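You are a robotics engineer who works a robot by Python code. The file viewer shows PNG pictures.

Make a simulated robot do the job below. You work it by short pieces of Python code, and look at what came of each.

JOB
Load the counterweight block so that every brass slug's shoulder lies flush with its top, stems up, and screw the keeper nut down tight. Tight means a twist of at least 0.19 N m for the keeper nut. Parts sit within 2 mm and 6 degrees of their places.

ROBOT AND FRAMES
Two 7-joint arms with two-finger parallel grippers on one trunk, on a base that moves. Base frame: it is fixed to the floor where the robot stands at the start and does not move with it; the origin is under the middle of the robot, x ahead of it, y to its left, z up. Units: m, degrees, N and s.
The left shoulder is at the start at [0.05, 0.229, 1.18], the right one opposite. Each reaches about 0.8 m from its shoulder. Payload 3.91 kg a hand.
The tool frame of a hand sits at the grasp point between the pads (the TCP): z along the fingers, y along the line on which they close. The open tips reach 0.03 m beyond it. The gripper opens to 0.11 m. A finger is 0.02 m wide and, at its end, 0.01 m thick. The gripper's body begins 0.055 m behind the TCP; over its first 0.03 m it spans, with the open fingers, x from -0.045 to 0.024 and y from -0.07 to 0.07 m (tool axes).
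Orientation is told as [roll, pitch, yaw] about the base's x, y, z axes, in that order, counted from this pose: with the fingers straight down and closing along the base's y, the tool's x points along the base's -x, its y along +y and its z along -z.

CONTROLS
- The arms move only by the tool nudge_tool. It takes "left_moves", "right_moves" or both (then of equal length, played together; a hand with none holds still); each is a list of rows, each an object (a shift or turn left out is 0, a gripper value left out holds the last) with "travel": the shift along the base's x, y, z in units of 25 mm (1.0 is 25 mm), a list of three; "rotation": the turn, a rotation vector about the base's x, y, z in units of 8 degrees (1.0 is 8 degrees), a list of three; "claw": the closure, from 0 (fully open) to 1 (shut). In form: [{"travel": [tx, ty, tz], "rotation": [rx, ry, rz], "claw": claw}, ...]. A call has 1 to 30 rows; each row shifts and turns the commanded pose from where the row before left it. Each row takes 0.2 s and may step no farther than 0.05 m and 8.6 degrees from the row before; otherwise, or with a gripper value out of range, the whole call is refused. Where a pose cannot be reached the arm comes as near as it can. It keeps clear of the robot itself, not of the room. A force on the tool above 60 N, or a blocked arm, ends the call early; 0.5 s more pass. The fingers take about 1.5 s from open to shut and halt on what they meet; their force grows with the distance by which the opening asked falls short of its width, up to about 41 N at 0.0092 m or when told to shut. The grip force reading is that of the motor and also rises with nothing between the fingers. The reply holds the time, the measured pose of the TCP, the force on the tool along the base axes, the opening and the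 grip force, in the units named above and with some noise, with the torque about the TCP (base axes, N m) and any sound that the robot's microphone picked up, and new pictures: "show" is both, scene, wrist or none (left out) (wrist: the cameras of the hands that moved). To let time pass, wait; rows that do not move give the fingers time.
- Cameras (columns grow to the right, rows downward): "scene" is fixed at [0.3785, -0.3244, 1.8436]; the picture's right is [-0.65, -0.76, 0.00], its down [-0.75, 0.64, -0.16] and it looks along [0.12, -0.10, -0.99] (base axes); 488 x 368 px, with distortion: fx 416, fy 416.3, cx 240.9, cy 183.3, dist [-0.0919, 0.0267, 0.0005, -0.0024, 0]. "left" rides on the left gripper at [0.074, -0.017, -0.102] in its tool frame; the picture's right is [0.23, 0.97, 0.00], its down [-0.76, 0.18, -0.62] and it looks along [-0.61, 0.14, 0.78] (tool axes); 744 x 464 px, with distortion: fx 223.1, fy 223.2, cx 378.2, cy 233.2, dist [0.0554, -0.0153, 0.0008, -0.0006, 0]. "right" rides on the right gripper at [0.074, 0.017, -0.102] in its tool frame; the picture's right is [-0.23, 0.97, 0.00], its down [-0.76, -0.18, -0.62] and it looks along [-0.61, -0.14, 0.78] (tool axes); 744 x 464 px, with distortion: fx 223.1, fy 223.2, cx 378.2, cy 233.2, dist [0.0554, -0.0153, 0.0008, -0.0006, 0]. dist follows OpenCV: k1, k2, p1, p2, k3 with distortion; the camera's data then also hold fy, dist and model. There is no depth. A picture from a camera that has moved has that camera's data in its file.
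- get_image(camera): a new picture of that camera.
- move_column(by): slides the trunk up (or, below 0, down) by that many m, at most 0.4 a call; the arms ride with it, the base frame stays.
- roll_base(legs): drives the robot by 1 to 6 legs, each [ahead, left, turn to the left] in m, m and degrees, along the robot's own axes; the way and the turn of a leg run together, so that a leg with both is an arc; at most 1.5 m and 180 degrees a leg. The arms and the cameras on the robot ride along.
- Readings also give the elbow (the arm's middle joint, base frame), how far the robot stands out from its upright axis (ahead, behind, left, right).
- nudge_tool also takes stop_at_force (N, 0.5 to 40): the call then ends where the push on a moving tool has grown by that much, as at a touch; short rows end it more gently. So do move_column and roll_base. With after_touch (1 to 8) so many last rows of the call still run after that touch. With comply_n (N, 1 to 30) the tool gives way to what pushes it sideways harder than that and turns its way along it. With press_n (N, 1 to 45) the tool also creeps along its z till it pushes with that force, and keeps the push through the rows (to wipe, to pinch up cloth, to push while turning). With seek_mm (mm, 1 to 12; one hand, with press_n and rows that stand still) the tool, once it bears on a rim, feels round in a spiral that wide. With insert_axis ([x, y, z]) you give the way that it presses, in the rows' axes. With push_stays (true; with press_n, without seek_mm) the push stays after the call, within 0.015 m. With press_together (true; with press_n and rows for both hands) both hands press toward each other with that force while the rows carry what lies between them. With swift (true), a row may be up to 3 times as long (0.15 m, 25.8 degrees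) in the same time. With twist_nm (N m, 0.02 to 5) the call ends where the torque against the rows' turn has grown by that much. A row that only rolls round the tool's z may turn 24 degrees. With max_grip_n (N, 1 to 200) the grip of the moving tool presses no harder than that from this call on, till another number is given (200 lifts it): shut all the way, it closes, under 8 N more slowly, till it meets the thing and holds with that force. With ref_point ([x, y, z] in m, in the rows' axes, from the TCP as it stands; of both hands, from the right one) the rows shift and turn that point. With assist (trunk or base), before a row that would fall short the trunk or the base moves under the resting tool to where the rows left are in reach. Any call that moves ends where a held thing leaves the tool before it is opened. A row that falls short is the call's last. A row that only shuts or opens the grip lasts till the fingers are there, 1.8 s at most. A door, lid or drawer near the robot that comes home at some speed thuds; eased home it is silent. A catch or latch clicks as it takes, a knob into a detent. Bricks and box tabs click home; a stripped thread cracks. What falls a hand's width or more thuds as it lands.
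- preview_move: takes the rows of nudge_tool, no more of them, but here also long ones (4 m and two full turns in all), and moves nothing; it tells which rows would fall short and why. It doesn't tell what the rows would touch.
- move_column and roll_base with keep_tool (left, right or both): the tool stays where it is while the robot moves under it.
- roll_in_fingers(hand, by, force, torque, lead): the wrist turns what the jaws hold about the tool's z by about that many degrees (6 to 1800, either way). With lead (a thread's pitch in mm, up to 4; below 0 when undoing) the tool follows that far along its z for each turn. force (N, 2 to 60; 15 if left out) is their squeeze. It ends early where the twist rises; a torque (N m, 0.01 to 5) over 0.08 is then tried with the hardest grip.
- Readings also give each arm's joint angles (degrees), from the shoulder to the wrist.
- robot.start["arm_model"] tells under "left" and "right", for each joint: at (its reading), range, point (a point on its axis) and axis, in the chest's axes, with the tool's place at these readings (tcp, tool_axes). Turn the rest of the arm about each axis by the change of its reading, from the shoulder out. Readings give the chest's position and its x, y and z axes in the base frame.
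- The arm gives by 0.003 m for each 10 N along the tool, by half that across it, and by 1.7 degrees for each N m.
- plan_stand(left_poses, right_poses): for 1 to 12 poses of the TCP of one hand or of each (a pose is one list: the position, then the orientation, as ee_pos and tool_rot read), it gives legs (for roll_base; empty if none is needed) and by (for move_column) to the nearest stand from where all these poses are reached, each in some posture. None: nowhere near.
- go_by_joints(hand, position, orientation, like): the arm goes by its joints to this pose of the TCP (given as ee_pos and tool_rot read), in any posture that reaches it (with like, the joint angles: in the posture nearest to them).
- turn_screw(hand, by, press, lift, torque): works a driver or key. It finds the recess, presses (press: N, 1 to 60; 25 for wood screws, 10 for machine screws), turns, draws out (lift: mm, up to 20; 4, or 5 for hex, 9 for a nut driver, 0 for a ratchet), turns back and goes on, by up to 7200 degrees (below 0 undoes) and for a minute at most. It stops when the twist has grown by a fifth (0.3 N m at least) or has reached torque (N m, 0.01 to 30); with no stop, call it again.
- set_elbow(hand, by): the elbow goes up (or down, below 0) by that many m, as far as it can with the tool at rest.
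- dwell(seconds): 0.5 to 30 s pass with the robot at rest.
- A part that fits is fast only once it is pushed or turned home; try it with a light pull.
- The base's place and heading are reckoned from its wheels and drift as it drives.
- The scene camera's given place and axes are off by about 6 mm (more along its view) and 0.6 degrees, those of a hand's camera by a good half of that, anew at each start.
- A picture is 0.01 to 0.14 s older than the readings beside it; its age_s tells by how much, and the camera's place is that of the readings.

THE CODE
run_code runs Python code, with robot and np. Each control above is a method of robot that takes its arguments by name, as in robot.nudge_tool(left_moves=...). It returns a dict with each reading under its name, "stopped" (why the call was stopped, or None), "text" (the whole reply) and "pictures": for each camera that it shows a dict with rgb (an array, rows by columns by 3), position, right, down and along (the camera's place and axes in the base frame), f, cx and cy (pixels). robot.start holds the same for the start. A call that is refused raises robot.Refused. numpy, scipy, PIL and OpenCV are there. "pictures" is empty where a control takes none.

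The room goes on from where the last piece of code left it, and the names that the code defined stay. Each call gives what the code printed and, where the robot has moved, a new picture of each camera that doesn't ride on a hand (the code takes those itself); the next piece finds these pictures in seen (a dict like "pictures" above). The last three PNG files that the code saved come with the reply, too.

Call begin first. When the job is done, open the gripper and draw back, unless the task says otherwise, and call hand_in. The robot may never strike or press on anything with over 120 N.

Request:
begin()

```text
The code runs in /workdir/runs/start0.
clock: 0.0
left_ee_pos: [0.4382, -0.0477, 1.0928]
left_tool_rot: [-0.1, 0.0, -0.1]
left_wrist_force: [-0.5, -0.6, -0.1]
left_ft_torque: [0.02, 0.02, -0.01]
left_grip_width: 0.1102
left_grasp_force: 0.1
left_joint angles: [104.6, 5.7, -89.7, 81.8, -75.8, 93.7, -103.3]
left_elbow: [0.3493, 0.2417, 1.2608]
right_ee_pos: [0.2926, -0.3824, 1.1452]
right_tool_rot: [0.0, -0.1, 0.0]
right_wrist_force: [-0.1, 0.7, -0.2]
right_ft_torque: [0.02, -0.02, 0.0]
right_grip_width: 0.1101
right_grasp_force: 0.1
right_joint angles: [18.3, 100.1, 8.8, 123.2, -66.1, 106.8, -144.1]
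right_elbow: [0.0519, -0.5332, 1.2413]
trunk travel left (down, up): [-0.4, 0.103]
robot x, y, heading: [-0.0008, 0.0026, -0.0]
stands out: [0.483, 0.295, 0.295, 0.601]
chest position: [0.0004, -0.0004, 1.1802]
chest axes: [[1.0, 0.0, 0.0], [0.0, 1.0, 0.0], [0.0, 0.0, 1.0]]
at 0 s; pictures: scene
```

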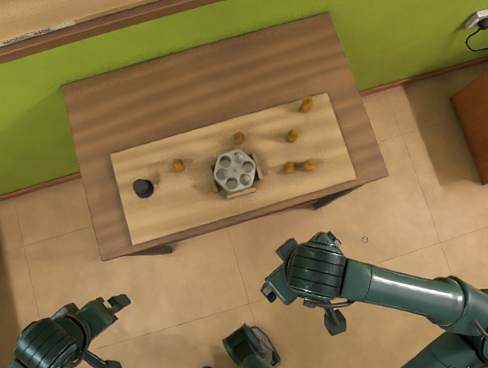

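```python
from PIL import Image
import cv2, json
print(robot.start.keys())
for k,v in robot.start.items():
    if k not in('pictures','text'): print(k, v)
p=robot.start['pictures']['scene']
print({k:v for k,v in p.items() if k!='rgb'})
im=Image.fromarray(p['rgb']); 
im.crop((90,70,380,270)).resize((1450,1000),Image.BICUBIC).save('s.png')
for c in('left','right'):
    r=robot.get_image(camera=c)
    print({k:v for k,v in r['pictures'][c].items() if k!='rgb'})
    Image.fromarray(r['pictures'][c]['rgb']).save(c+'.png')
```

```text
dict_keys(['stopped', 'text', 'clock', 'left_ee_pos', 'left_tool_rot', 'left_wrist_force', 'left_ft_torque', 'left_grip_width', 'left_grasp_force', 'left_joint angles', 'left_elbow', 'right_ee_pos', 'right_tool_rot', 'right_wrist_force', 'right_ft_torque', 'right_grip_width', 'right_grasp_force', 'right_joint angles', 'right_elbow', 'trunk travel left (down, up)', 'robot x, y, heading', 'stands out', 'chest position', 'chest axes', 'pictures', 'arm_model'])
stopped None
clock 0.0
left_ee_pos [0.4382, -0.0477, 1.0928]
left_tool_rot [-0.1, 0.0, -0.1]
left_wrist_force [-0.5, -0.6, -0.1]
left_ft_torque [0.02, 0.02, -0.01]
left_grip_width 0.1102
left_grasp_force 0.1
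left_joint angles [104.6, 5.7, -89.7, 81.8, -75.8, 93.7, -103.3]
left_elbow [0.3493, 0.2417, 1.2608]
right_ee_pos [0.2926, -0.3824, 1.1452]
right_tool_rot [0.0, -0.1, 0.0]
right_wrist_force [-0.1, 0.7, -0.2]
right_ft_torque [0.02, -0.02, 0.0]
right_grip_width 0.1101
right_grasp_force 0.1
right_joint angles [18.3, 100.1, 8.8, 123.2, -66.1, 106.8, -144.1]
right_elbow [0.0519, -0.5332, 1.2413]
trunk travel left (down, up) [-0.4, 0.103]
robot x, y, heading [-0.0008, 0.0026, -0.0]
stands out [0.483, 0.295, 0.295, 0.601]
chest position [0.0004, -0.0004, 1.1802]
chest axes [[1.0, 0.0, 0.0], [0.0, 1.0, 0.0], [0.0, 0.0, 1.0]]
arm_model {'left': {'at': [104.63, 5.67, -89.71, 81.84, -75.8, 93.74, -103.32], 'range': [[-66.0, 170.0], [-23.0, 147.0], [-147.0, 147.0], [2.0, 144.0], [-164.0, 164.0], [-115.0, 115.0], [-172.0, 172.0]], 'point': [[0.05, 0.1646, 0.0], [0.05, 0.229, 0.0], [0.1395, 0.2382, 0.0234], [0.3504, 0.2397, 0.0785], [0.3912, 0.1513, 0.0897], [0.4382, -0.0468, 0.103], [0.4382, -0.0468, 0.048]], 'axis': [[0.0, -1.0, 0.0], [-0.2527, 0.0, 0.9676], [-0.9628, -0.0988, -0.2514], [0.2531, -0.0051, -0.9674], [-0.2301, 0.971, -0.0653], [0.9731, 0.2306, -0.0001], [0.0001, 0.0002, 1.0]], 'slides': [False, False, False, False, False, False, False], 'tcp': [0.4382, -0.0468, -0.087], 'tool_axes': [[-1.0, -0.0001, 0.0001], [-0.0001, 1.0, -0.0002], [-0.0001, -0.0002, -1.0]]}, 'right': {'at': [18.35, 100.13, 8.78, 123.18, -66.1, 106.77, -144.14], 'range': [[-66.0, 170.0], [-23.0, 147.0], [-147.0, 147.0], [2.0, 144.0], [-164.0, 164.0], [-115.0, 115.0], [-172.0, 172.0]], 'point': [[0.05, -0.1646, 0.0], [0.05, -0.229, 0.0], [0.0449, -0.3206, 0.0155], [0.0507, -0.5336, 0.0608], [0.134, -0.4959, 0.0963], [0.2922, -0.3815, 0.1551], [0.2922, -0.3815, 0.1001]], 'axis': [[0.0, -1.0, 0.0], [-0.9492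, 0.0, -0.3148], [-0.0554, -0.9844, 0.1669], [-0.4512, 0.1738, 0.8754], [0.7758, 0.5612, 0.2885], [-0.5861, 0.8103, -0.0001], [0.0, -0.0001, -1.0]], 'slides': [False, False, False, False, False, False, False], 'tcp': [0.2922, -0.3815, -0.0349], 'tool_axes': [[-1.0, -0.0003, 0.0], [-0.0003, 1.0, -0.0001], [0.0, -0.0001, -1.0]]}}
{'position': array([ 0.3785, -0.3244,  1.8436]), 'right': array([-0.6459, -0.7634,  0.    ]), 'down': array([-0.7539,  0.6379, -0.157 ]), 'along': array([ 0.1198, -0.1014, -0.9876]), 'f': 416.0, 'cx': 240.9, 'cy': 183.3, 'fy': 416.3, 'dist': array([-0.0919,  0.0267,  0.0005, -0.0024,  0.    ]), 'model': 'radial', 'age_s': 0.126}
{'position': array([ 0.3637, -0.0634,  1.1932]), 'right': array([-2.285e-01,  9.735e-01, -1.000e-04]), 'down': array([0.7612, 0.1787, 0.6235]), 'along': array([ 0.607 ,  0.1424, -0.7819]), 'f': 223.1, 'cx': 378.2, 'cy': 233.2, 'fy': 223.2, 'dist': array([ 0.0554, -0.0153,  0.0008, -0.0006,  0.    ]), 'model': 'radial', 'age_s': 0.128}
{'position': array([ 0.2201, -0.3644,  1.2486]), 'right': array([ 2.283e-01,  9.736e-01, -2.000e-04]), 'down': array([ 0.762 , -0.1786,  0.6223]), 'along': array([ 0.606 , -0.1422, -0.7827]), 'f': 223.1, 'cx': 378.2, 'cy': 233.2, 'fy': 223.2, 'dist': array([ 0.0554, -0.0153,  0.0008, -0.0006,  0.    ]), 'model': 'radial', 'age_s': 0.114}
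at 0 s; pictures: s.png, left.png, right.png
```

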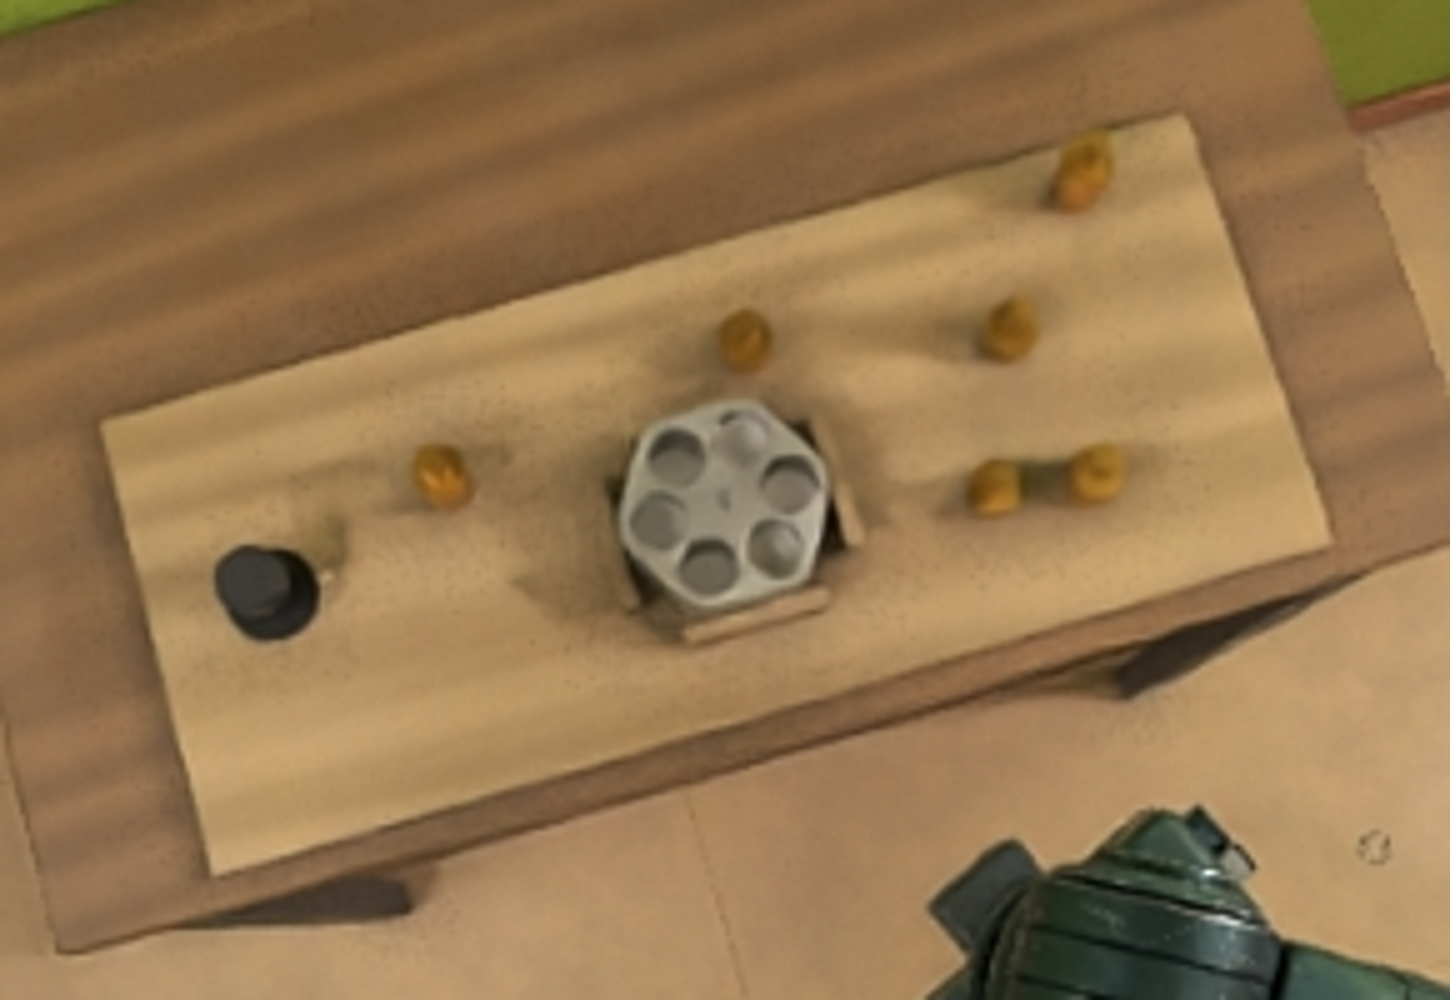

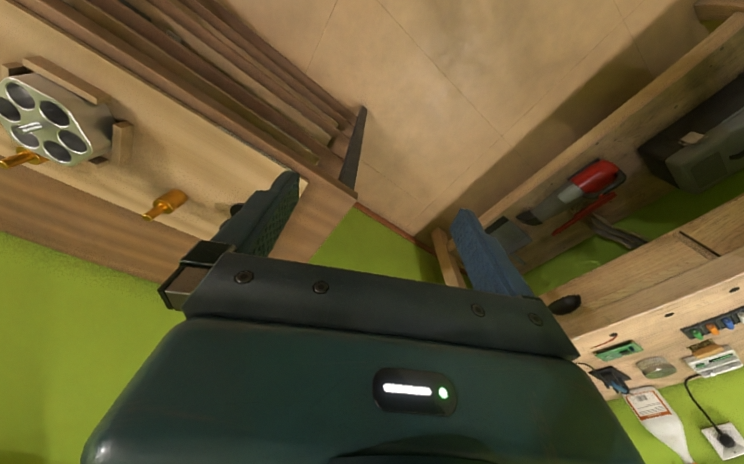

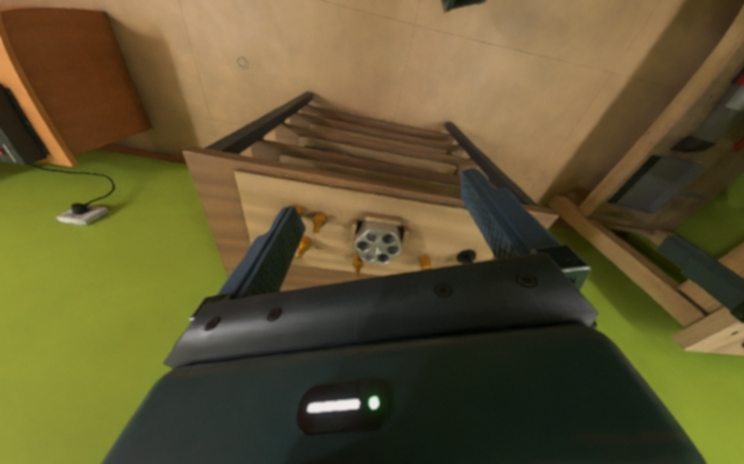

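```python
from scipy.spatial.transform import Rotation as Rot
np.set_printoptions(precision=4,suppress=True)
def KD(p): return np.array([[p['f'],0,p['cx']],[0,p['fy'],p['cy']],[0,0,1.]]), np.array(p['dist'],float)
def Rm(p): return np.array([p['right'],p['down'],p['along']],float)
def ray(p,uv):
    K,D=KD(p)
    n=cv2.undistortPointsIter(np.array(uv,float).reshape(-1,1,2),K,D,None,None,(cv2.TERM_CRITERIA_COUNT|cv2.TERM_CRITERIA_EPS,50,1e-9)).reshape(-1,2)
    d=np.c_[n,np.ones(len(n))]@Rm(p)
    d/=np.linalg.norm(d,axis=1)[:,None]
    return d[0] if np.ndim(uv)==1 else d
def onz(p,uv,z):
    d=ray(p,uv); o=np.array(p['position'])
    if d.ndim==1: return o+d*(z-o[2])/d[2]
    return o+d*((z-o[2])/d[:,2])[:,None]
def proj(p,X):
    K,D=KD(p); X=np.array(X,float)
    Xc=(X.reshape(-1,3)-p['position'])@Rm(p).T
    uv=cv2.projectPoints(Xc,np.zeros(3),np.zeros(3),K,D)[0].reshape(-1,2)
    return uv[0] if X.ndim==1 else uv
def tri(obs):
    A=np.zeros((3,3));b=np.zeros(3)
    for p,uv in obs:
        d=ray(p,uv);M=np.eye(3)-np.outer(d,d);A+=M;b+=M@p['position']
    X=np.linalg.solve(A,b)
    return X,[np.round(proj(p,X)-np.array(uv),1) for p,uv in obs]
S=robot.start['pictures']['scene']
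L=robot.get_image(camera='left')['pictures']['left'];Rr=robot.get_image(camera='right')['pictures']['right']
print(tri([(S,(235,170.5)),(L,(38,121)),(Rr,(378,245))]))
print('board corner',tri([(S,(132.5,244.5)),(L,(308,182))]))
print('table corner',tri([(S,(102,260)),(L,(357,200)),(Rr,(558,216))]))
print('table corner',tri([(S,(388,176)),(Rr,(183,151))]))
print('board corner',tri([(S,(356,178)),(Rr,(235,171))]))
```

```text
(array([ 0.5221, -0.4334,  0.8985]), [array([1.8, 0.1]), array([1.8, 2.3]), array([ 1.1, -0.1])])
board corner (array([ 0.551 , -0.1366,  0.8535]), [array([0.8, 0.1]), array([0.7, 1. ])])
table corner (array([ 0.5724, -0.0544,  0.8437]), [array([ 0.2, -0. ]), array([-0.5,  1.2]), array([ 0.3, -1. ])])
table corner (array([ 0.2776, -0.7126,  0.8583]), [array([1.1, 0.4]), array([2. , 1.2])])
board corner (array([ 0.3256, -0.6477,  0.8623]), [array([1.2, 0.2]), array([1.9, 0.9])])
at 0 s; pictures: none, as the robot has not moved
```

```python
print('furn',tri([(S,(451,98)),(Rr,(150,128))]), onz(S,(451,98),0), onz(Rr,(150,128),0))
print('furn',tri([(S,(484,184)),(Rr,(105,12))]), onz(S,(484,184),0), onz(Rr,(105,12),0))
pts={'nut':(143,188),'s1':(178.5,166),'s2':(239,139),'s3':(305.5,107),'s4':(291.5,137),'s5':(289,168),'s6':(309,165.5)}
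for k,v in pts.items(): print(k,onz(S,v,0.865))
Image.fromarray(L['rgb']).crop((0,40,260,240)).resize((1300,1000),Image.BICUBIC).save('a.png')
```

```text
furn (array([ 0.2662, -1.5408,  0.0135]), [array([0.5, 0.2]), array([0.6, 0.4])]) [ 0.2675 -1.5487  0.    ] [ 0.2646 -1.555   0.    ]
furn (array([-0.1285, -1.3727,  0.0023]), [array([-0.1, -0.1]), array([-0.1, -0.1])]) [-0.1296 -1.3741 -0.    ] [-0.1287 -1.3745  0.    ]
nut [ 0.6394 -0.2393  0.865 ]
s1 [ 0.6261 -0.3377  0.865 ]
s2 [ 0.5832 -0.4916  0.865 ]
s3 [ 0.5396 -0.6699  0.865 ]
s4 [ 0.5047 -0.5925  0.865 ]
s5 [ 0.451  -0.5371  0.865 ]
s6 [ 0.4244 -0.578   0.865 ]
at 0 s; pictures: a.png
```

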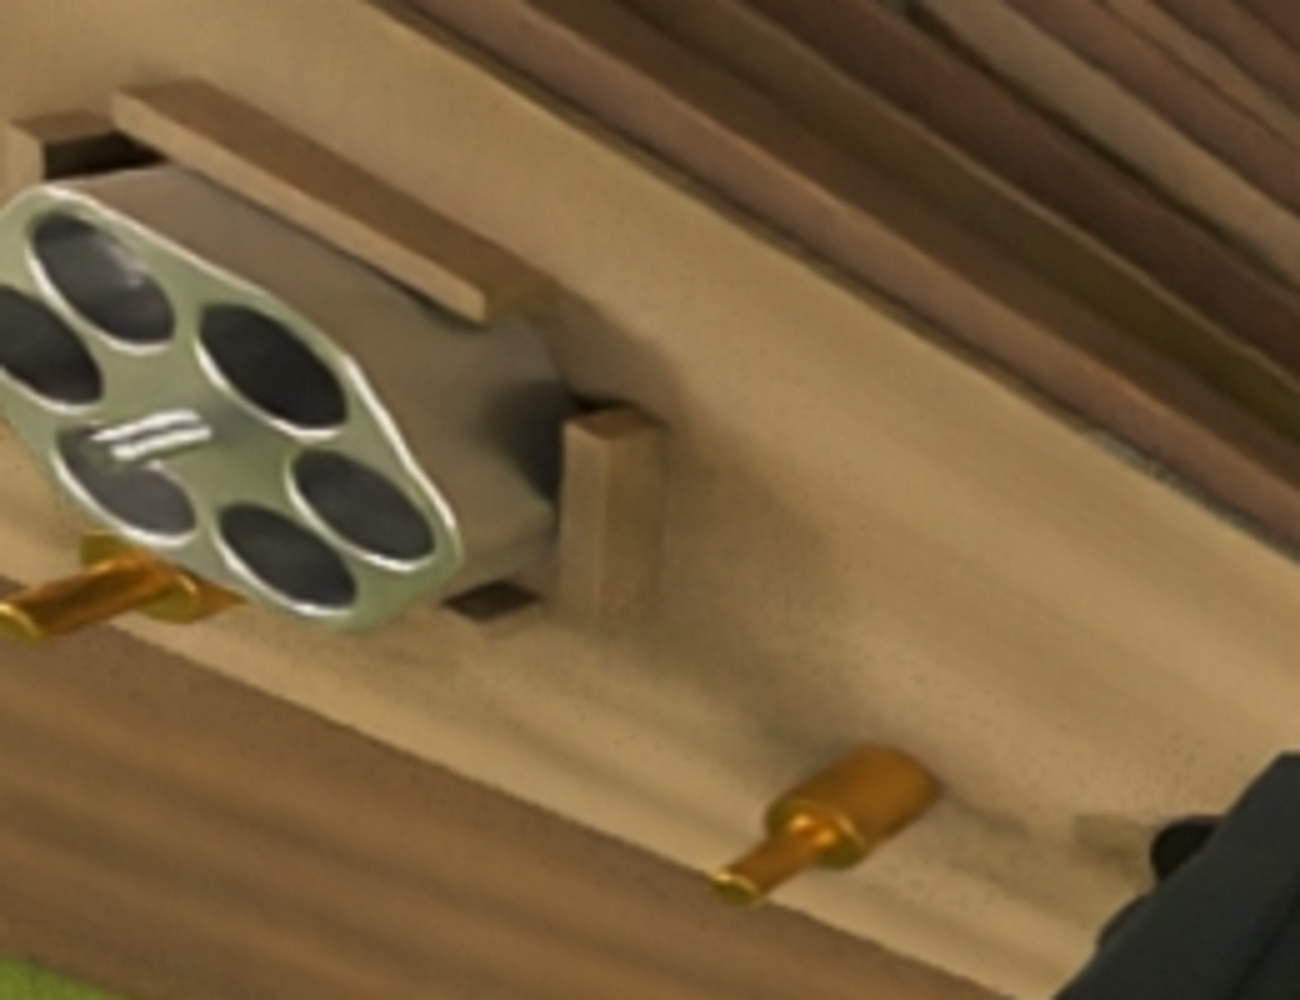

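```python
r=robot.roll_base(legs=[[0.015,-0.335,0],[0,0,-24.1]])
print(r['text'])
for c in('left','right'):
    r=robot.get_image(camera=c)
    Image.fromarray(r['pictures'][c]['rgb']).save(c+'.png')
```

```text
clock: 4.6
left_ee_pos: [0.3991, -0.5576, 1.0937]
left_tool_rot: [0.0, 0.0, -23.9]
left_wrist_force: [0.6, 0.0, -0.1]
left_ft_torque: [-0.01, -0.02, -0.01]
left_grip_width: 0.1102
left_grasp_force: 0.0
left_joint angles: [104.7, 5.6, -89.7, 81.8, -75.8, 93.8, -103.3]
left_elbow: [0.4342, -0.26, 1.2588]
right_ee_pos: [0.1294, -0.8032, 1.1449]
right_tool_rot: [0.1, -0.1, -24.0]
right_wrist_force: [-0.7, -0.7, -0.2]
right_ft_torque: [0.02, 0.01, 0.04]
right_grip_width: 0.1101
right_grasp_force: 0.1
right_joint angles: [18.5, 100.0, 8.7, 123.2, -66.1, 106.8, -144.1]
right_elbow: [-0.1512, -0.847, 1.2416]
trunk travel left (down, up): [-0.4, 0.103]
robot x, y, heading: [0.0174, -0.3403, -23.8]
stands out: [0.483, 0.295, 0.295, 0.602]
chest position: [0.0168, -0.3371, 1.1803]
chest axes: [[0.9145, -0.4046, 0.0004], [0.4046, 0.9145, 0.0007], [-0.0006, -0.0005, 1.0]]
at 5 s; pictures: scene, left.png, right.png
```

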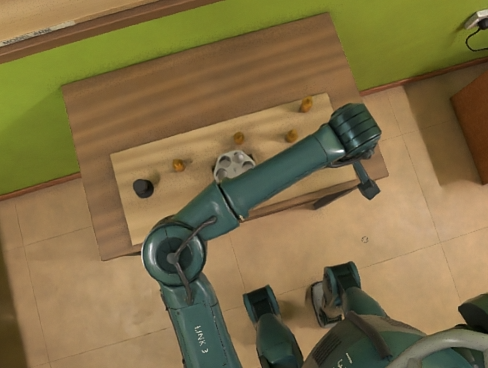

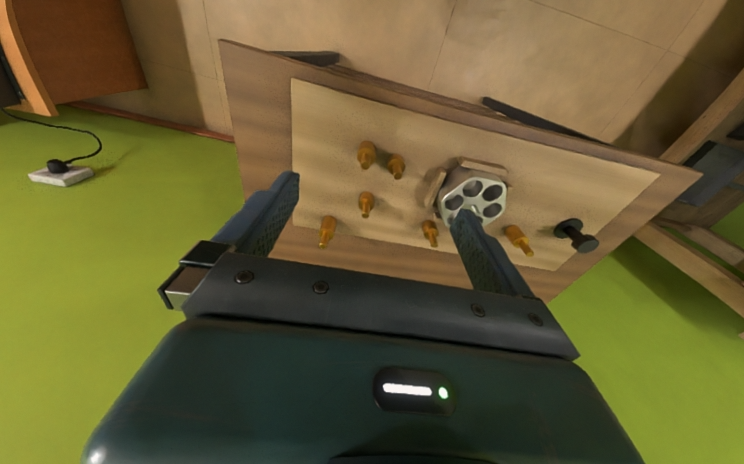

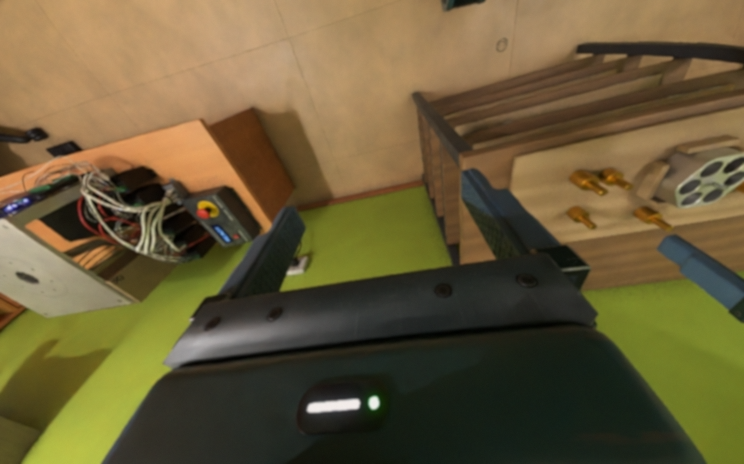

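```python
R0=np.diag([-1.,1,-1])
def RofE(e): return Rot.from_euler('xyz',e,degrees=True).as_matrix()@R0
def EofR(R): return Rot.from_matrix(R@R0.T).as_euler('xyz',degrees=True)
st={'r':r}
def rd():
    return st['r']
def pose(h='left',r=None):
    r=r or st['r']; return np.array(r[h+'_ee_pos']),RofE(r[h+'_tool_rot'])
def nud(h,rows,**k):
    r=robot.nudge_tool(**{h+'_moves':rows},**k); st['r']=r
    if r['stopped']: print('STOPPED:',r['stopped'])
    return r
def mkrows(dp,rv,step=0.03,rstep=7.,claw=None,nmin=1):
    n=int(max(nmin,np.ceil(np.linalg.norm(dp)/step),np.ceil(np.linalg.norm(rv)/rstep)))
    row={'travel':[float(x) for x in np.array(dp)/n/0.025],'rotation':[float(x) for x in np.array(rv)/n/8]}
    if claw is not None: row['claw']=claw
    return [dict(row) for _ in range(n)]
def brief(h='left',r=None):
    r=r or st['r']
    print('t',r['clock'],'pos',np.array(r[h+'_ee_pos']),'rot',r[h+'_tool_rot'],'F',r[h+'_wrist_force'],'T',r[h+'_ft_torque'],'w',r[h+'_grip_width'],'g',r[h+'_grasp_force'])
def goto(pos,e=None,h='left',step=0.03,rstep=7.,claw=None,check=True,**k):
    p,R=pose(h)
    rv=np.zeros(3) if e is None else np.degrees(Rot.from_matrix(RofE(e)@R.T).as_rotvec())
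    rows=mkrows(np.array(pos)-p,rv,step,rstep,claw)
    for i in range(0,len(rows),30):
        r=nud(h,rows[i:i+30],**k)
        if r['stopped']: break
    p2,_=pose(h)
    if check and np.linalg.norm(p2-pos)>0.003: print('off by',p2-pos); print(r['text'])
    return r
def rel(dp,rv=(0,0,0),h='left',step=0.03,rstep=7.,claw=None,**k):
    rows=mkrows(np.array(dp,float),np.array(rv,float),step,rstep,claw)
    for i in range(0,len(rows),30):
        r=nud(h,rows[i:i+30],**k)
        if r['stopped']: break
    return r
views=[]
def snap(h='left',name=None,keep=True):
    robot.dwell(seconds=0.5)
    r=robot.get_image(camera=h); st['r']=r
    p=dict(r['pictures'][h]); p['tcp'],p['Rt']=pose(h,r); p['hand']=h
    if keep: views.append(p)
    if name: Image.fromarray(p['rgb']).save(name)
    return p
def crop(p,c,half=60,sc=8,name=None,grid=False):
    if len(c)==3: c=proj(p,c)
    x0=int(round(c[0]-half));y0=int(round(c[1]-half))
    im=Image.fromarray(p['rgb']).crop((x0,y0,x0+2*half,y0+2*half)).resize((2*half*sc,2*half*sc),Image.BICUBIC)
    if name: im.save(name)
    return im,(x0,y0)
YAW=-24.
U=np.array([np.cos(np.radians(YAW)),np.sin(np.radians(YAW)),0]);V=np.array([-U[1],U[0],0])
Lp=robot.get_image(camera='left')['pictures']['left']
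B0=onz(Lp,(473,201),0.9);print(B0)
rows=mkrows(np.r_[(B0+0.04*U)[:2],1.03]-pose()[0],np.zeros(3))
print(robot.preview_move(left_moves=rows)['text'])
```

```text
[ 0.5191 -0.4336  0.9   ]
Traceback (most recent call last):
  File "code5", line 56, in <module>
    rows=mkrows(np.r_[(B0+0.04*U)[:2],1.03]-pose()[0],np.zeros(3))
                                            ~~~~^^
  File "code5", line 9, in pose
    r=r or st['r']; return np.array(r[h+'_ee_pos']),RofE(r[h+'_tool_rot'])
                                    ~^^^^^^^^^^^^^
KeyError: 'left_ee_pos'
at 5 s; pictures: none, as the robot has not moved
```

```python
def snap(h='left',name=None,keep=True):
    r=robot.dwell(seconds=0.5); st['r']=r
    g=robot.get_image(camera=h)
    p=dict(g['pictures'][h]); p['tcp'],p['Rt']=pose(h,r); p['hand']=h
    if keep: views.append(p)
    if name: Image.fromarray(p['rgb']).save(name)
    return p
p=snap(); print(st['r']['text']); print({k:v for k,v in p.items() if k!='rgb'})
rows=mkrows(np.r_[(B0+0.04*U)[:2],1.03]-pose()[0],np.zeros(3))
print(robot.preview_move(left_moves=rows)['text'])
```

```text
clock: 5.1
left_ee_pos: [0.3996, -0.5571, 1.0936]
left_tool_rot: [-0.1, 0.0, -23.9]
left_wrist_force: [-0.4, 0.1, -0.1]
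left_mean force: [-0.28, -0.05, 0.05]
left_ft_torque: [0.01, -0.02, 0.02]
left_grip_width: 0.1102
left_grasp_force: 0.1
left_joint angles: [104.6, 5.7, -89.7, 81.8, -75.8, 93.7, -103.3]
left_elbow: [0.4341, -0.2576, 1.2612]
right_ee_pos: [0.1299, -0.8029, 1.145]
right_tool_rot: [0.0, 0.0, -23.9]
right_wrist_force: [0.1, -0.6, 0.1]
right_mean force: [0.11, -0.29, -0.13]
right_ft_torque: [0.0, 0.02, 0.01]
right_grip_width: 0.1101
right_grasp_force: 0.1
right_joint angles: [18.4, 100.1, 8.8, 123.2, -66.1, 106.8, -144.1]
right_elbow: [-0.1563, -0.8465, 1.2399]
trunk travel left (down, up): [-0.4, 0.103]
robot x, y, heading: [0.0173, -0.3404, -23.8]
stands out: [0.483, 0.295, 0.295, 0.601]
chest position: [0.0173, -0.3367, 1.1803]
chest axes: [[0.9146, -0.4044, 0.0], [0.4044, 0.9146, 0.0], [0.0, 0.0, 1.0]]
{'position': array([ 0.3232, -0.5412,  1.1939]), 'right': array([ 0.1857,  0.9826, -0.0005]), 'down': array([ 0.7686, -0.1449,  0.623 ]), 'along': array([ 0.6121, -0.116 , -0.7821]), 'f': 223.1, 'cx': 378.2, 'cy': 233.2, 'fy': 223.2, 'dist': array([ 0.0554, -0.0153,  0.0008, -0.0006,  0.    ]), 'model': 'radial', 'age_s': 0.125, 'tcp': array([ 0.3996, -0.5571,  1.0936]), 'Rt': array([[-0.9143,  0.4051, -0.0007],
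       [ 0.4051,  0.9143, -0.0016],
       [ 0.    , -0.0017, -1.    ]]), 'hand': 'left'}
every row is in reach
at 5 s; pictures: scene
```

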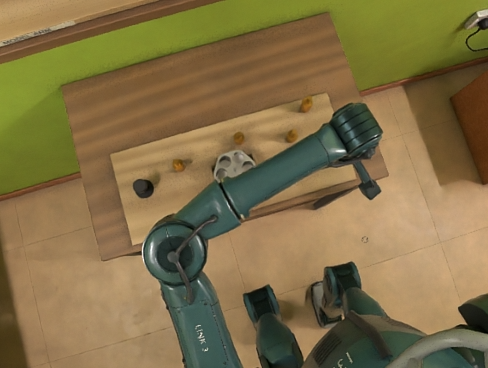

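```python
goto(np.r_[(B0+0.02*U)[:2],1.03],[0,0,YAW]); brief()
p=snap(name='a.png')
crop(p,B0,70,7,'b.png');
print(st['r']['left_joint angles'],st['r']['left_elbow'])
```

```text
t 7.0 pos [ 0.5388 -0.4408  1.0288] rot [-0.1, 0.1, -23.9] F [0.9, -0.4, 0.4] T [0.01, 0.0, 0.0] w 0.1102 g 0.0
[97.4, 26.8, -93.9, 82.8, -83.4, 90.3, -124.3] [0.4671, -0.1506, 1.2148]
at 7 s; pictures: scene, a.png, b.png
```

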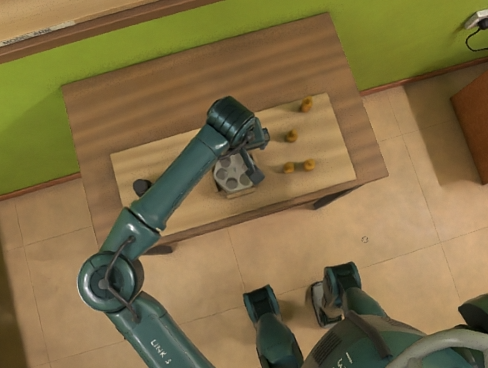

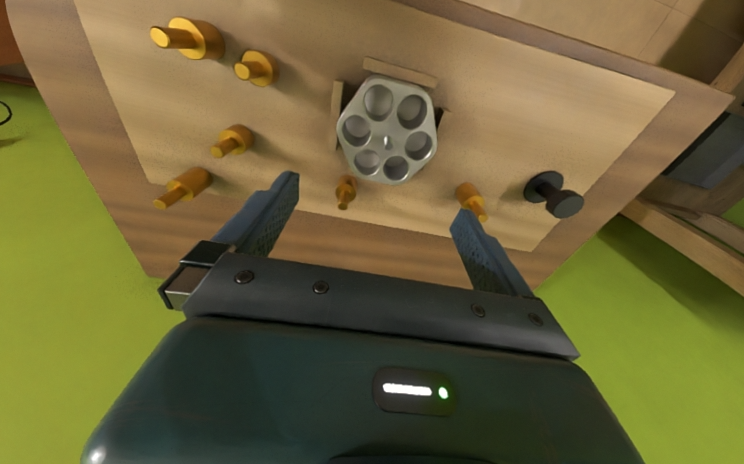

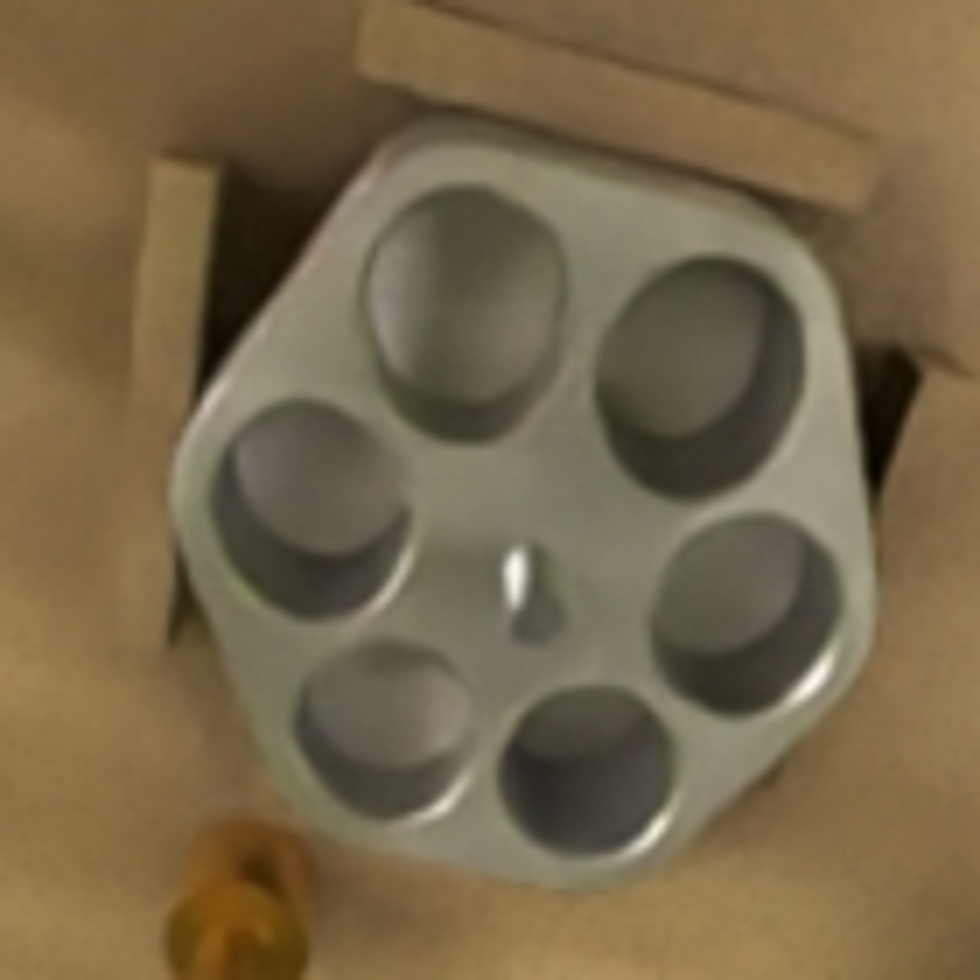

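```python
def W(u,v,z): return np.r_[(B0+u*U+v*V)[:2],z]
V0=len(views)
ims=[]
for (u,v,z,yaw) in [(0.07,0,1.0,0),(0.0,0.0,1.0,0),(0.03,0.07,1.0,0),(0.03,-0.07,1.0,0)]:
    goto(W(u,v,z),[0,0,YAW+yaw]); brief()
    p=snap(); ims.append(p['rgb'])
Image.fromarray(np.vstack([np.hstack(ims[:2]),np.hstack(ims[2:])])).save('a.png')
print(len(views))
```

```text
t 8.3 pos [ 0.5836 -0.4626  1.002 ] rot [0.0, 0.2, -23.9] F [-0.2, 0.8, -0.1] T [0.02, 0.01, 0.02] w 0.1102 g 0.1
t 9.8 pos [ 0.518  -0.4325  0.9989] rot [0.0, -0.2, -23.8] F [-0.1, -0.8, -0.2] T [0.0, 0.01, 0.03] w 0.1102 g 0.0
t 11.3 pos [ 0.5734 -0.3822  1.    ] rot [-0.1, 0.0, -24.0] F [0.8, -0.3, 0.4] T [-0.01, -0.01, 0.04] w 0.1102 g 0.0
off by [ 0.0002 -0.0023 -0.0038]
clock: 13.2
left_ee_pos: [0.5183, -0.5121, 0.9962]
left_tool_rot: [0.0, 0.1, -23.8]
left_wrist_force: [-0.9, 0.5, 0.2]
left_ft_torque: [0.01, 0.01, -0.04]
left_grip_width: 0.1102
left_grasp_force: 0.1
left_joint angles: [94.5, 14.3, -94.9, 73.1, -84.7, 87.8, -121.6]
left_elbow: [0.4568, -0.2165, 1.1974]
right_ee_pos: [0.1298, -0.8029, 1.145]
right_tool_rot: [0.0, 0.0, -24.0]
right_wrist_force: [0.5, 0.9, 0.1]
right_ft_torque: [0.02, 0.0, 0.03]
right_grip_width: 0.1101
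right_grasp_force: 0.2
right_joint angles: [17.7, 101.1, 9.6, 122.7, -65.3, 106.5, -144.5]
right_elbow: [-0.1517, -0.842, 1.2419]
left joints allow a turn about the tool's z of: [50.0, -300.0]
trunk travel left (down, up): [-0.396, 0.107]
robot x, y, heading: [0.0174, -0.3403, -23.8]
stands out: [0.575, 0.295, 0.35, 0.601]
chest position: [0.0173, -0.3361, 1.1761]
chest axes: [[0.9145, -0.4046, 0.0], [0.4046, 0.9145, 0.0], [0.0, 0.0, 1.0]]
t 13.2 pos [ 0.5183 -0.5121  0.9962] rot [0.0, 0.1, -23.8] F [-0.9, 0.5, 0.2] T [0.01, 0.01, -0.04] w 0.1102 g 0.1
6
at 14 s; pictures: scene, a.png
```

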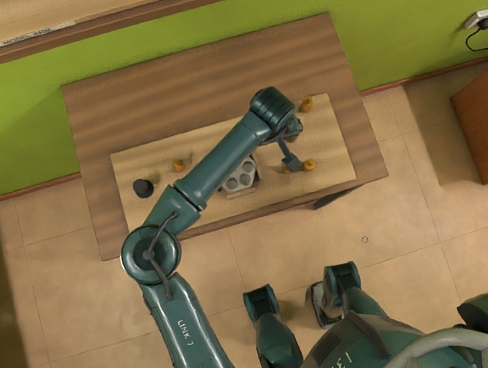

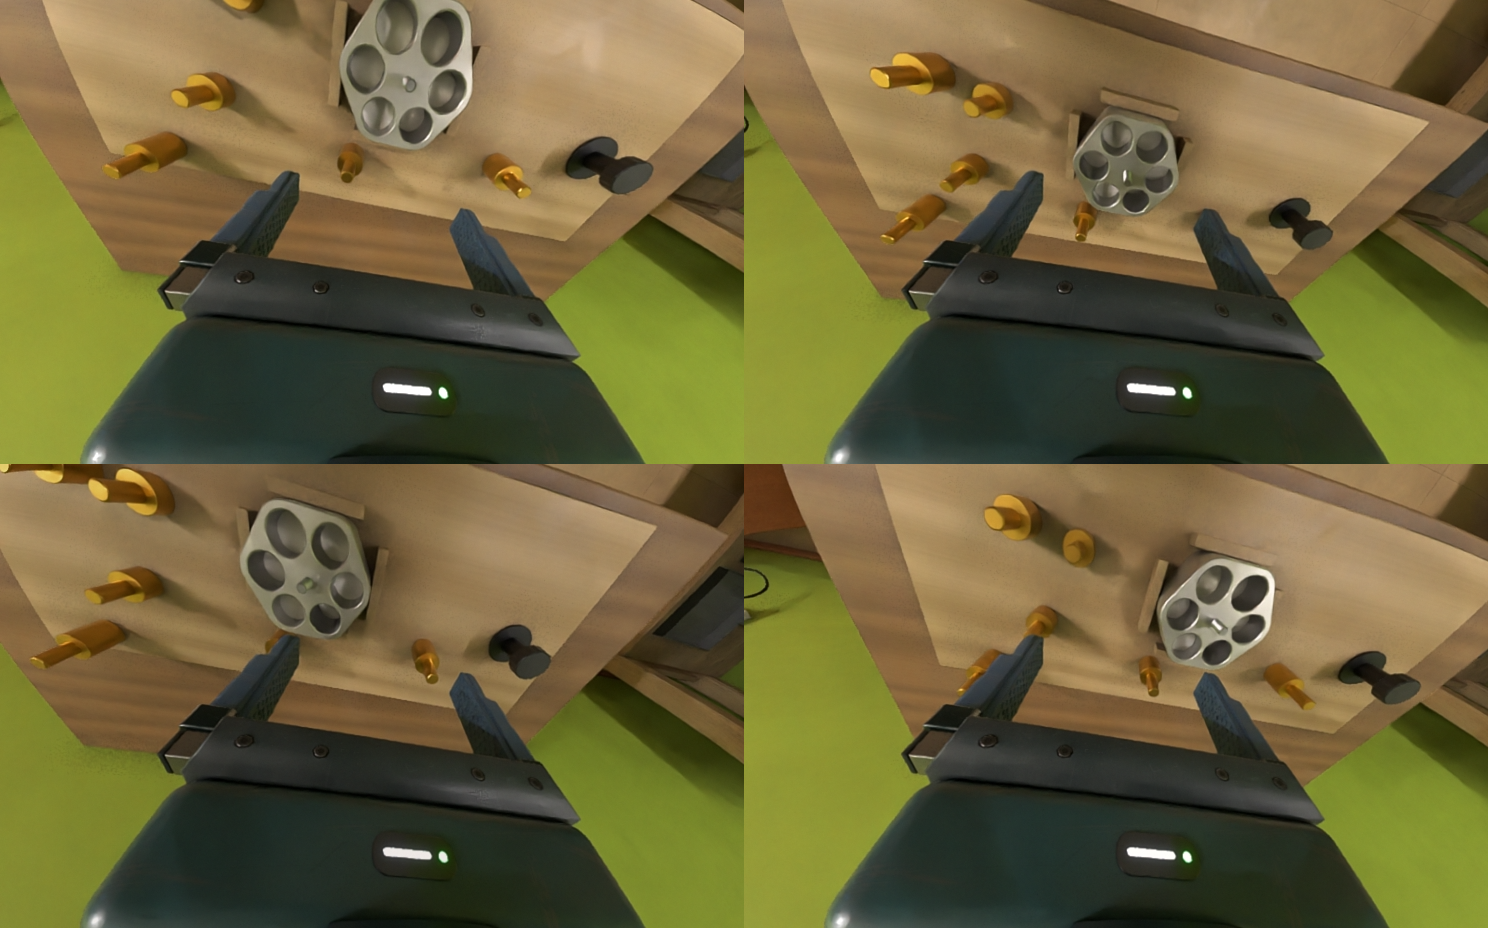

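```python
ims=[]
def Ry_local(yaw,tilt):
    # tilt>0: fingers point forward
    R=Rot.from_euler('z',yaw,degrees=True).as_matrix()@Rot.from_euler('y',-tilt,degrees=True).as_matrix()@R0
    return EofR(R)
for (u,v,z,yaw,tilt) in [(0.02,0.02,1.01,50,0),(0.0,0.02,1.01,100,0),(-0.02,0.01,1.01,160,0),(0.02,-0.02,1.01,-35,0)]:
    goto(W(u,v,z),Ry_local(YAW+yaw,tilt)) if yaw!=-35 else (goto(W(0,0,z),Ry_local(YAW+60,0)),goto(W(u,v,z),Ry_local(YAW+yaw,tilt)))
    brief()
    p=snap(); ims.append(p['rgb']); brief()
Image.fromarray(np.vstack([np.hstack(ims[:2]),np.hstack(ims[2:])])).save('a.png')
print(len(views))
```

```text
off by [-0.0016  0.0023  0.0031]
clock: 15.6
left_ee_pos: [0.5439, -0.4212, 1.0131]
left_tool_rot: [0.3, 0.3, 25.7]
left_wrist_force: [-0.1, 0.3, 0.1]
left_ft_torque: [-0.03, 0.02, 0.02]
left_grip_width: 0.1102
left_grasp_force: 0.0
left_joint angles: [97.8, 29.8, -96.9, 84.3, -82.6, 87.9, -76.5]
left_elbow: [0.4647, -0.1324, 1.2132]
right_ee_pos: [0.1299, -0.8028, 1.145]
right_tool_rot: [0.0, 0.0, -24.0]
right_wrist_force: [-0.7, 0.0, -0.7]
right_ft_torque: [0.0, -0.03, -0.01]
right_grip_width: 0.1101
right_grasp_force: 0.0
right_joint angles: [17.9, 100.8, 9.3, 122.9, -65.5, 106.6, -144.4]
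right_elbow: [-0.153, -0.8463, 1.2405]
left joints allow a turn about the tool's z of: [90.0, -250.0]
trunk travel left (down, up): [-0.396, 0.107]
robot x, y, heading: [0.0174, -0.3403, -23.8]
stands out: [0.579, 0.295, 0.432, 0.601]
chest position: [0.0168, -0.3367, 1.1769]
chest axes: [[0.9145, -0.4046, 0.0], [0.4046, 0.9145, -0.0001], [0.0, 0.0001, 1.0]]
t 15.6 pos [ 0.5439 -0.4212  1.0131] rot [0.3, 0.3, 25.7] F [-0.1, 0.3, 0.1] T [-0.03, 0.02, 0.02] w 0.1102 g 0.0
t 16.1 pos [ 0.5437 -0.4213  1.0128] rot [0.3, 0.3, 25.4] F [0.8, 0.3, 0.2] T [-0.04, 0.0, 0.0] w 0.1102 g 0.1
t 18.1 pos [ 0.5277 -0.4163  1.0107] rot [0.1, -0.2, 76.7] F [0.2, -0.2, 0.6] T [-0.02, 0.03, 0.01] w 0.1102 g 0.1
t 18.6 pos [ 0.528  -0.4163  1.0108] rot [0.1, -0.2, 76.4] F [0.7, 0.6, -0.3] T [0.0, 0.0, 0.01] w 0.1102 g 0.2
t 20.8 pos [ 0.5059 -0.4156  1.0101] rot [-0.2, -0.1, 135.9] F [0.3, 0.6, -0.1] T [-0.02, 0.01, -0.01] w 0.1102 g 0.0
t 21.3 pos [ 0.5058 -0.4157  1.0101] rot [-0.2, -0.1, 135.9] F [0.7, 0.0, 0.8] T [0.01, 0.03, 0.02] w 0.1102 g 0.1
t 28.0 pos [ 0.5288 -0.4617  1.0099] rot [-0.5, 0.4, -59.1] F [-0.4, -0.4, 1.0] T [0.0, 0.04, 0.02] w 0.1102 g 0.0
t 28.5 pos [ 0.5288 -0.4616  1.0097] rot [-0.5, 0.3, -58.9] F [-0.6, 0.4, 0.0] T [0.01, -0.01, -0.02] w 0.1102 g 0.1
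10
at 29 s; pictures: scene, a.png
```

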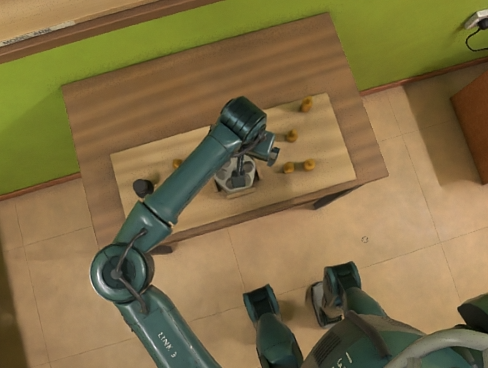

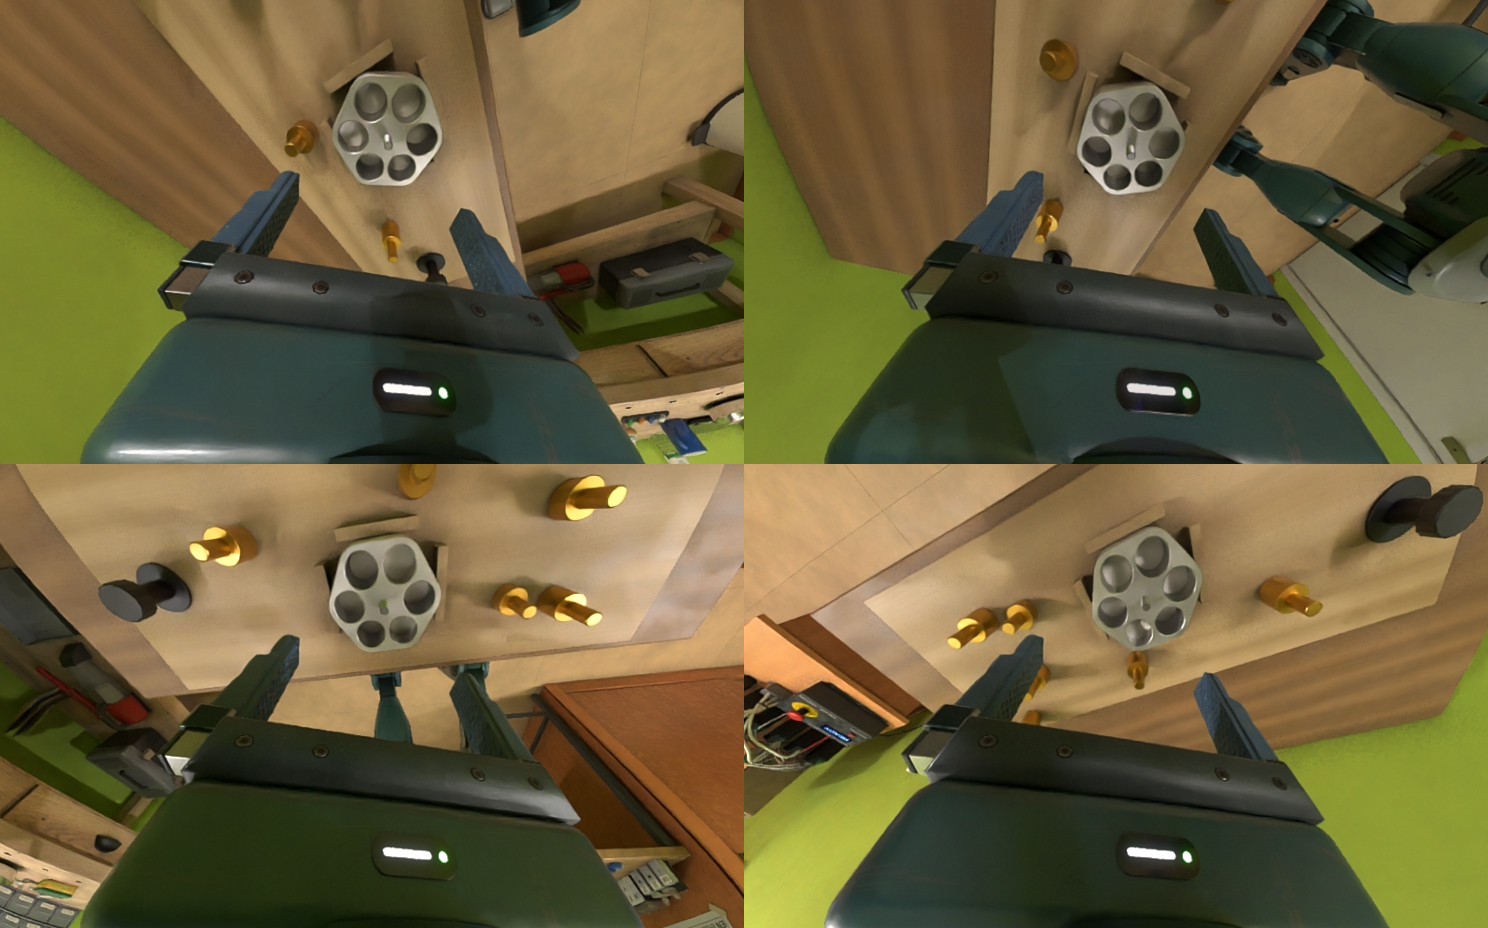

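```python
def rect(p,c,z,half=0.055,n=440):
    a=(np.arange(n)+0.5)/n*2*half-half
    vv,uu=np.meshgrid(-a,-a)   # image up = +U, left=+V
    X=np.array([c[0],c[1],z])+uu[...,None]*U+vv[...,None]*V
    uv=proj(p,X.reshape(-1,3)).reshape(n,n,2).astype(np.float32)
    return cv2.remap(p['rgb'],uv[...,0],uv[...,1],cv2.INTER_CUBIC)
ims=[rect(p,B0,0.9) for p in views[1:10]]
Image.fromarray(np.vstack([np.hstack(ims[i*3:i*3+3]) for i in range(3)])).save('a.png')
```

```text
at 29 s; pictures: a.png
```

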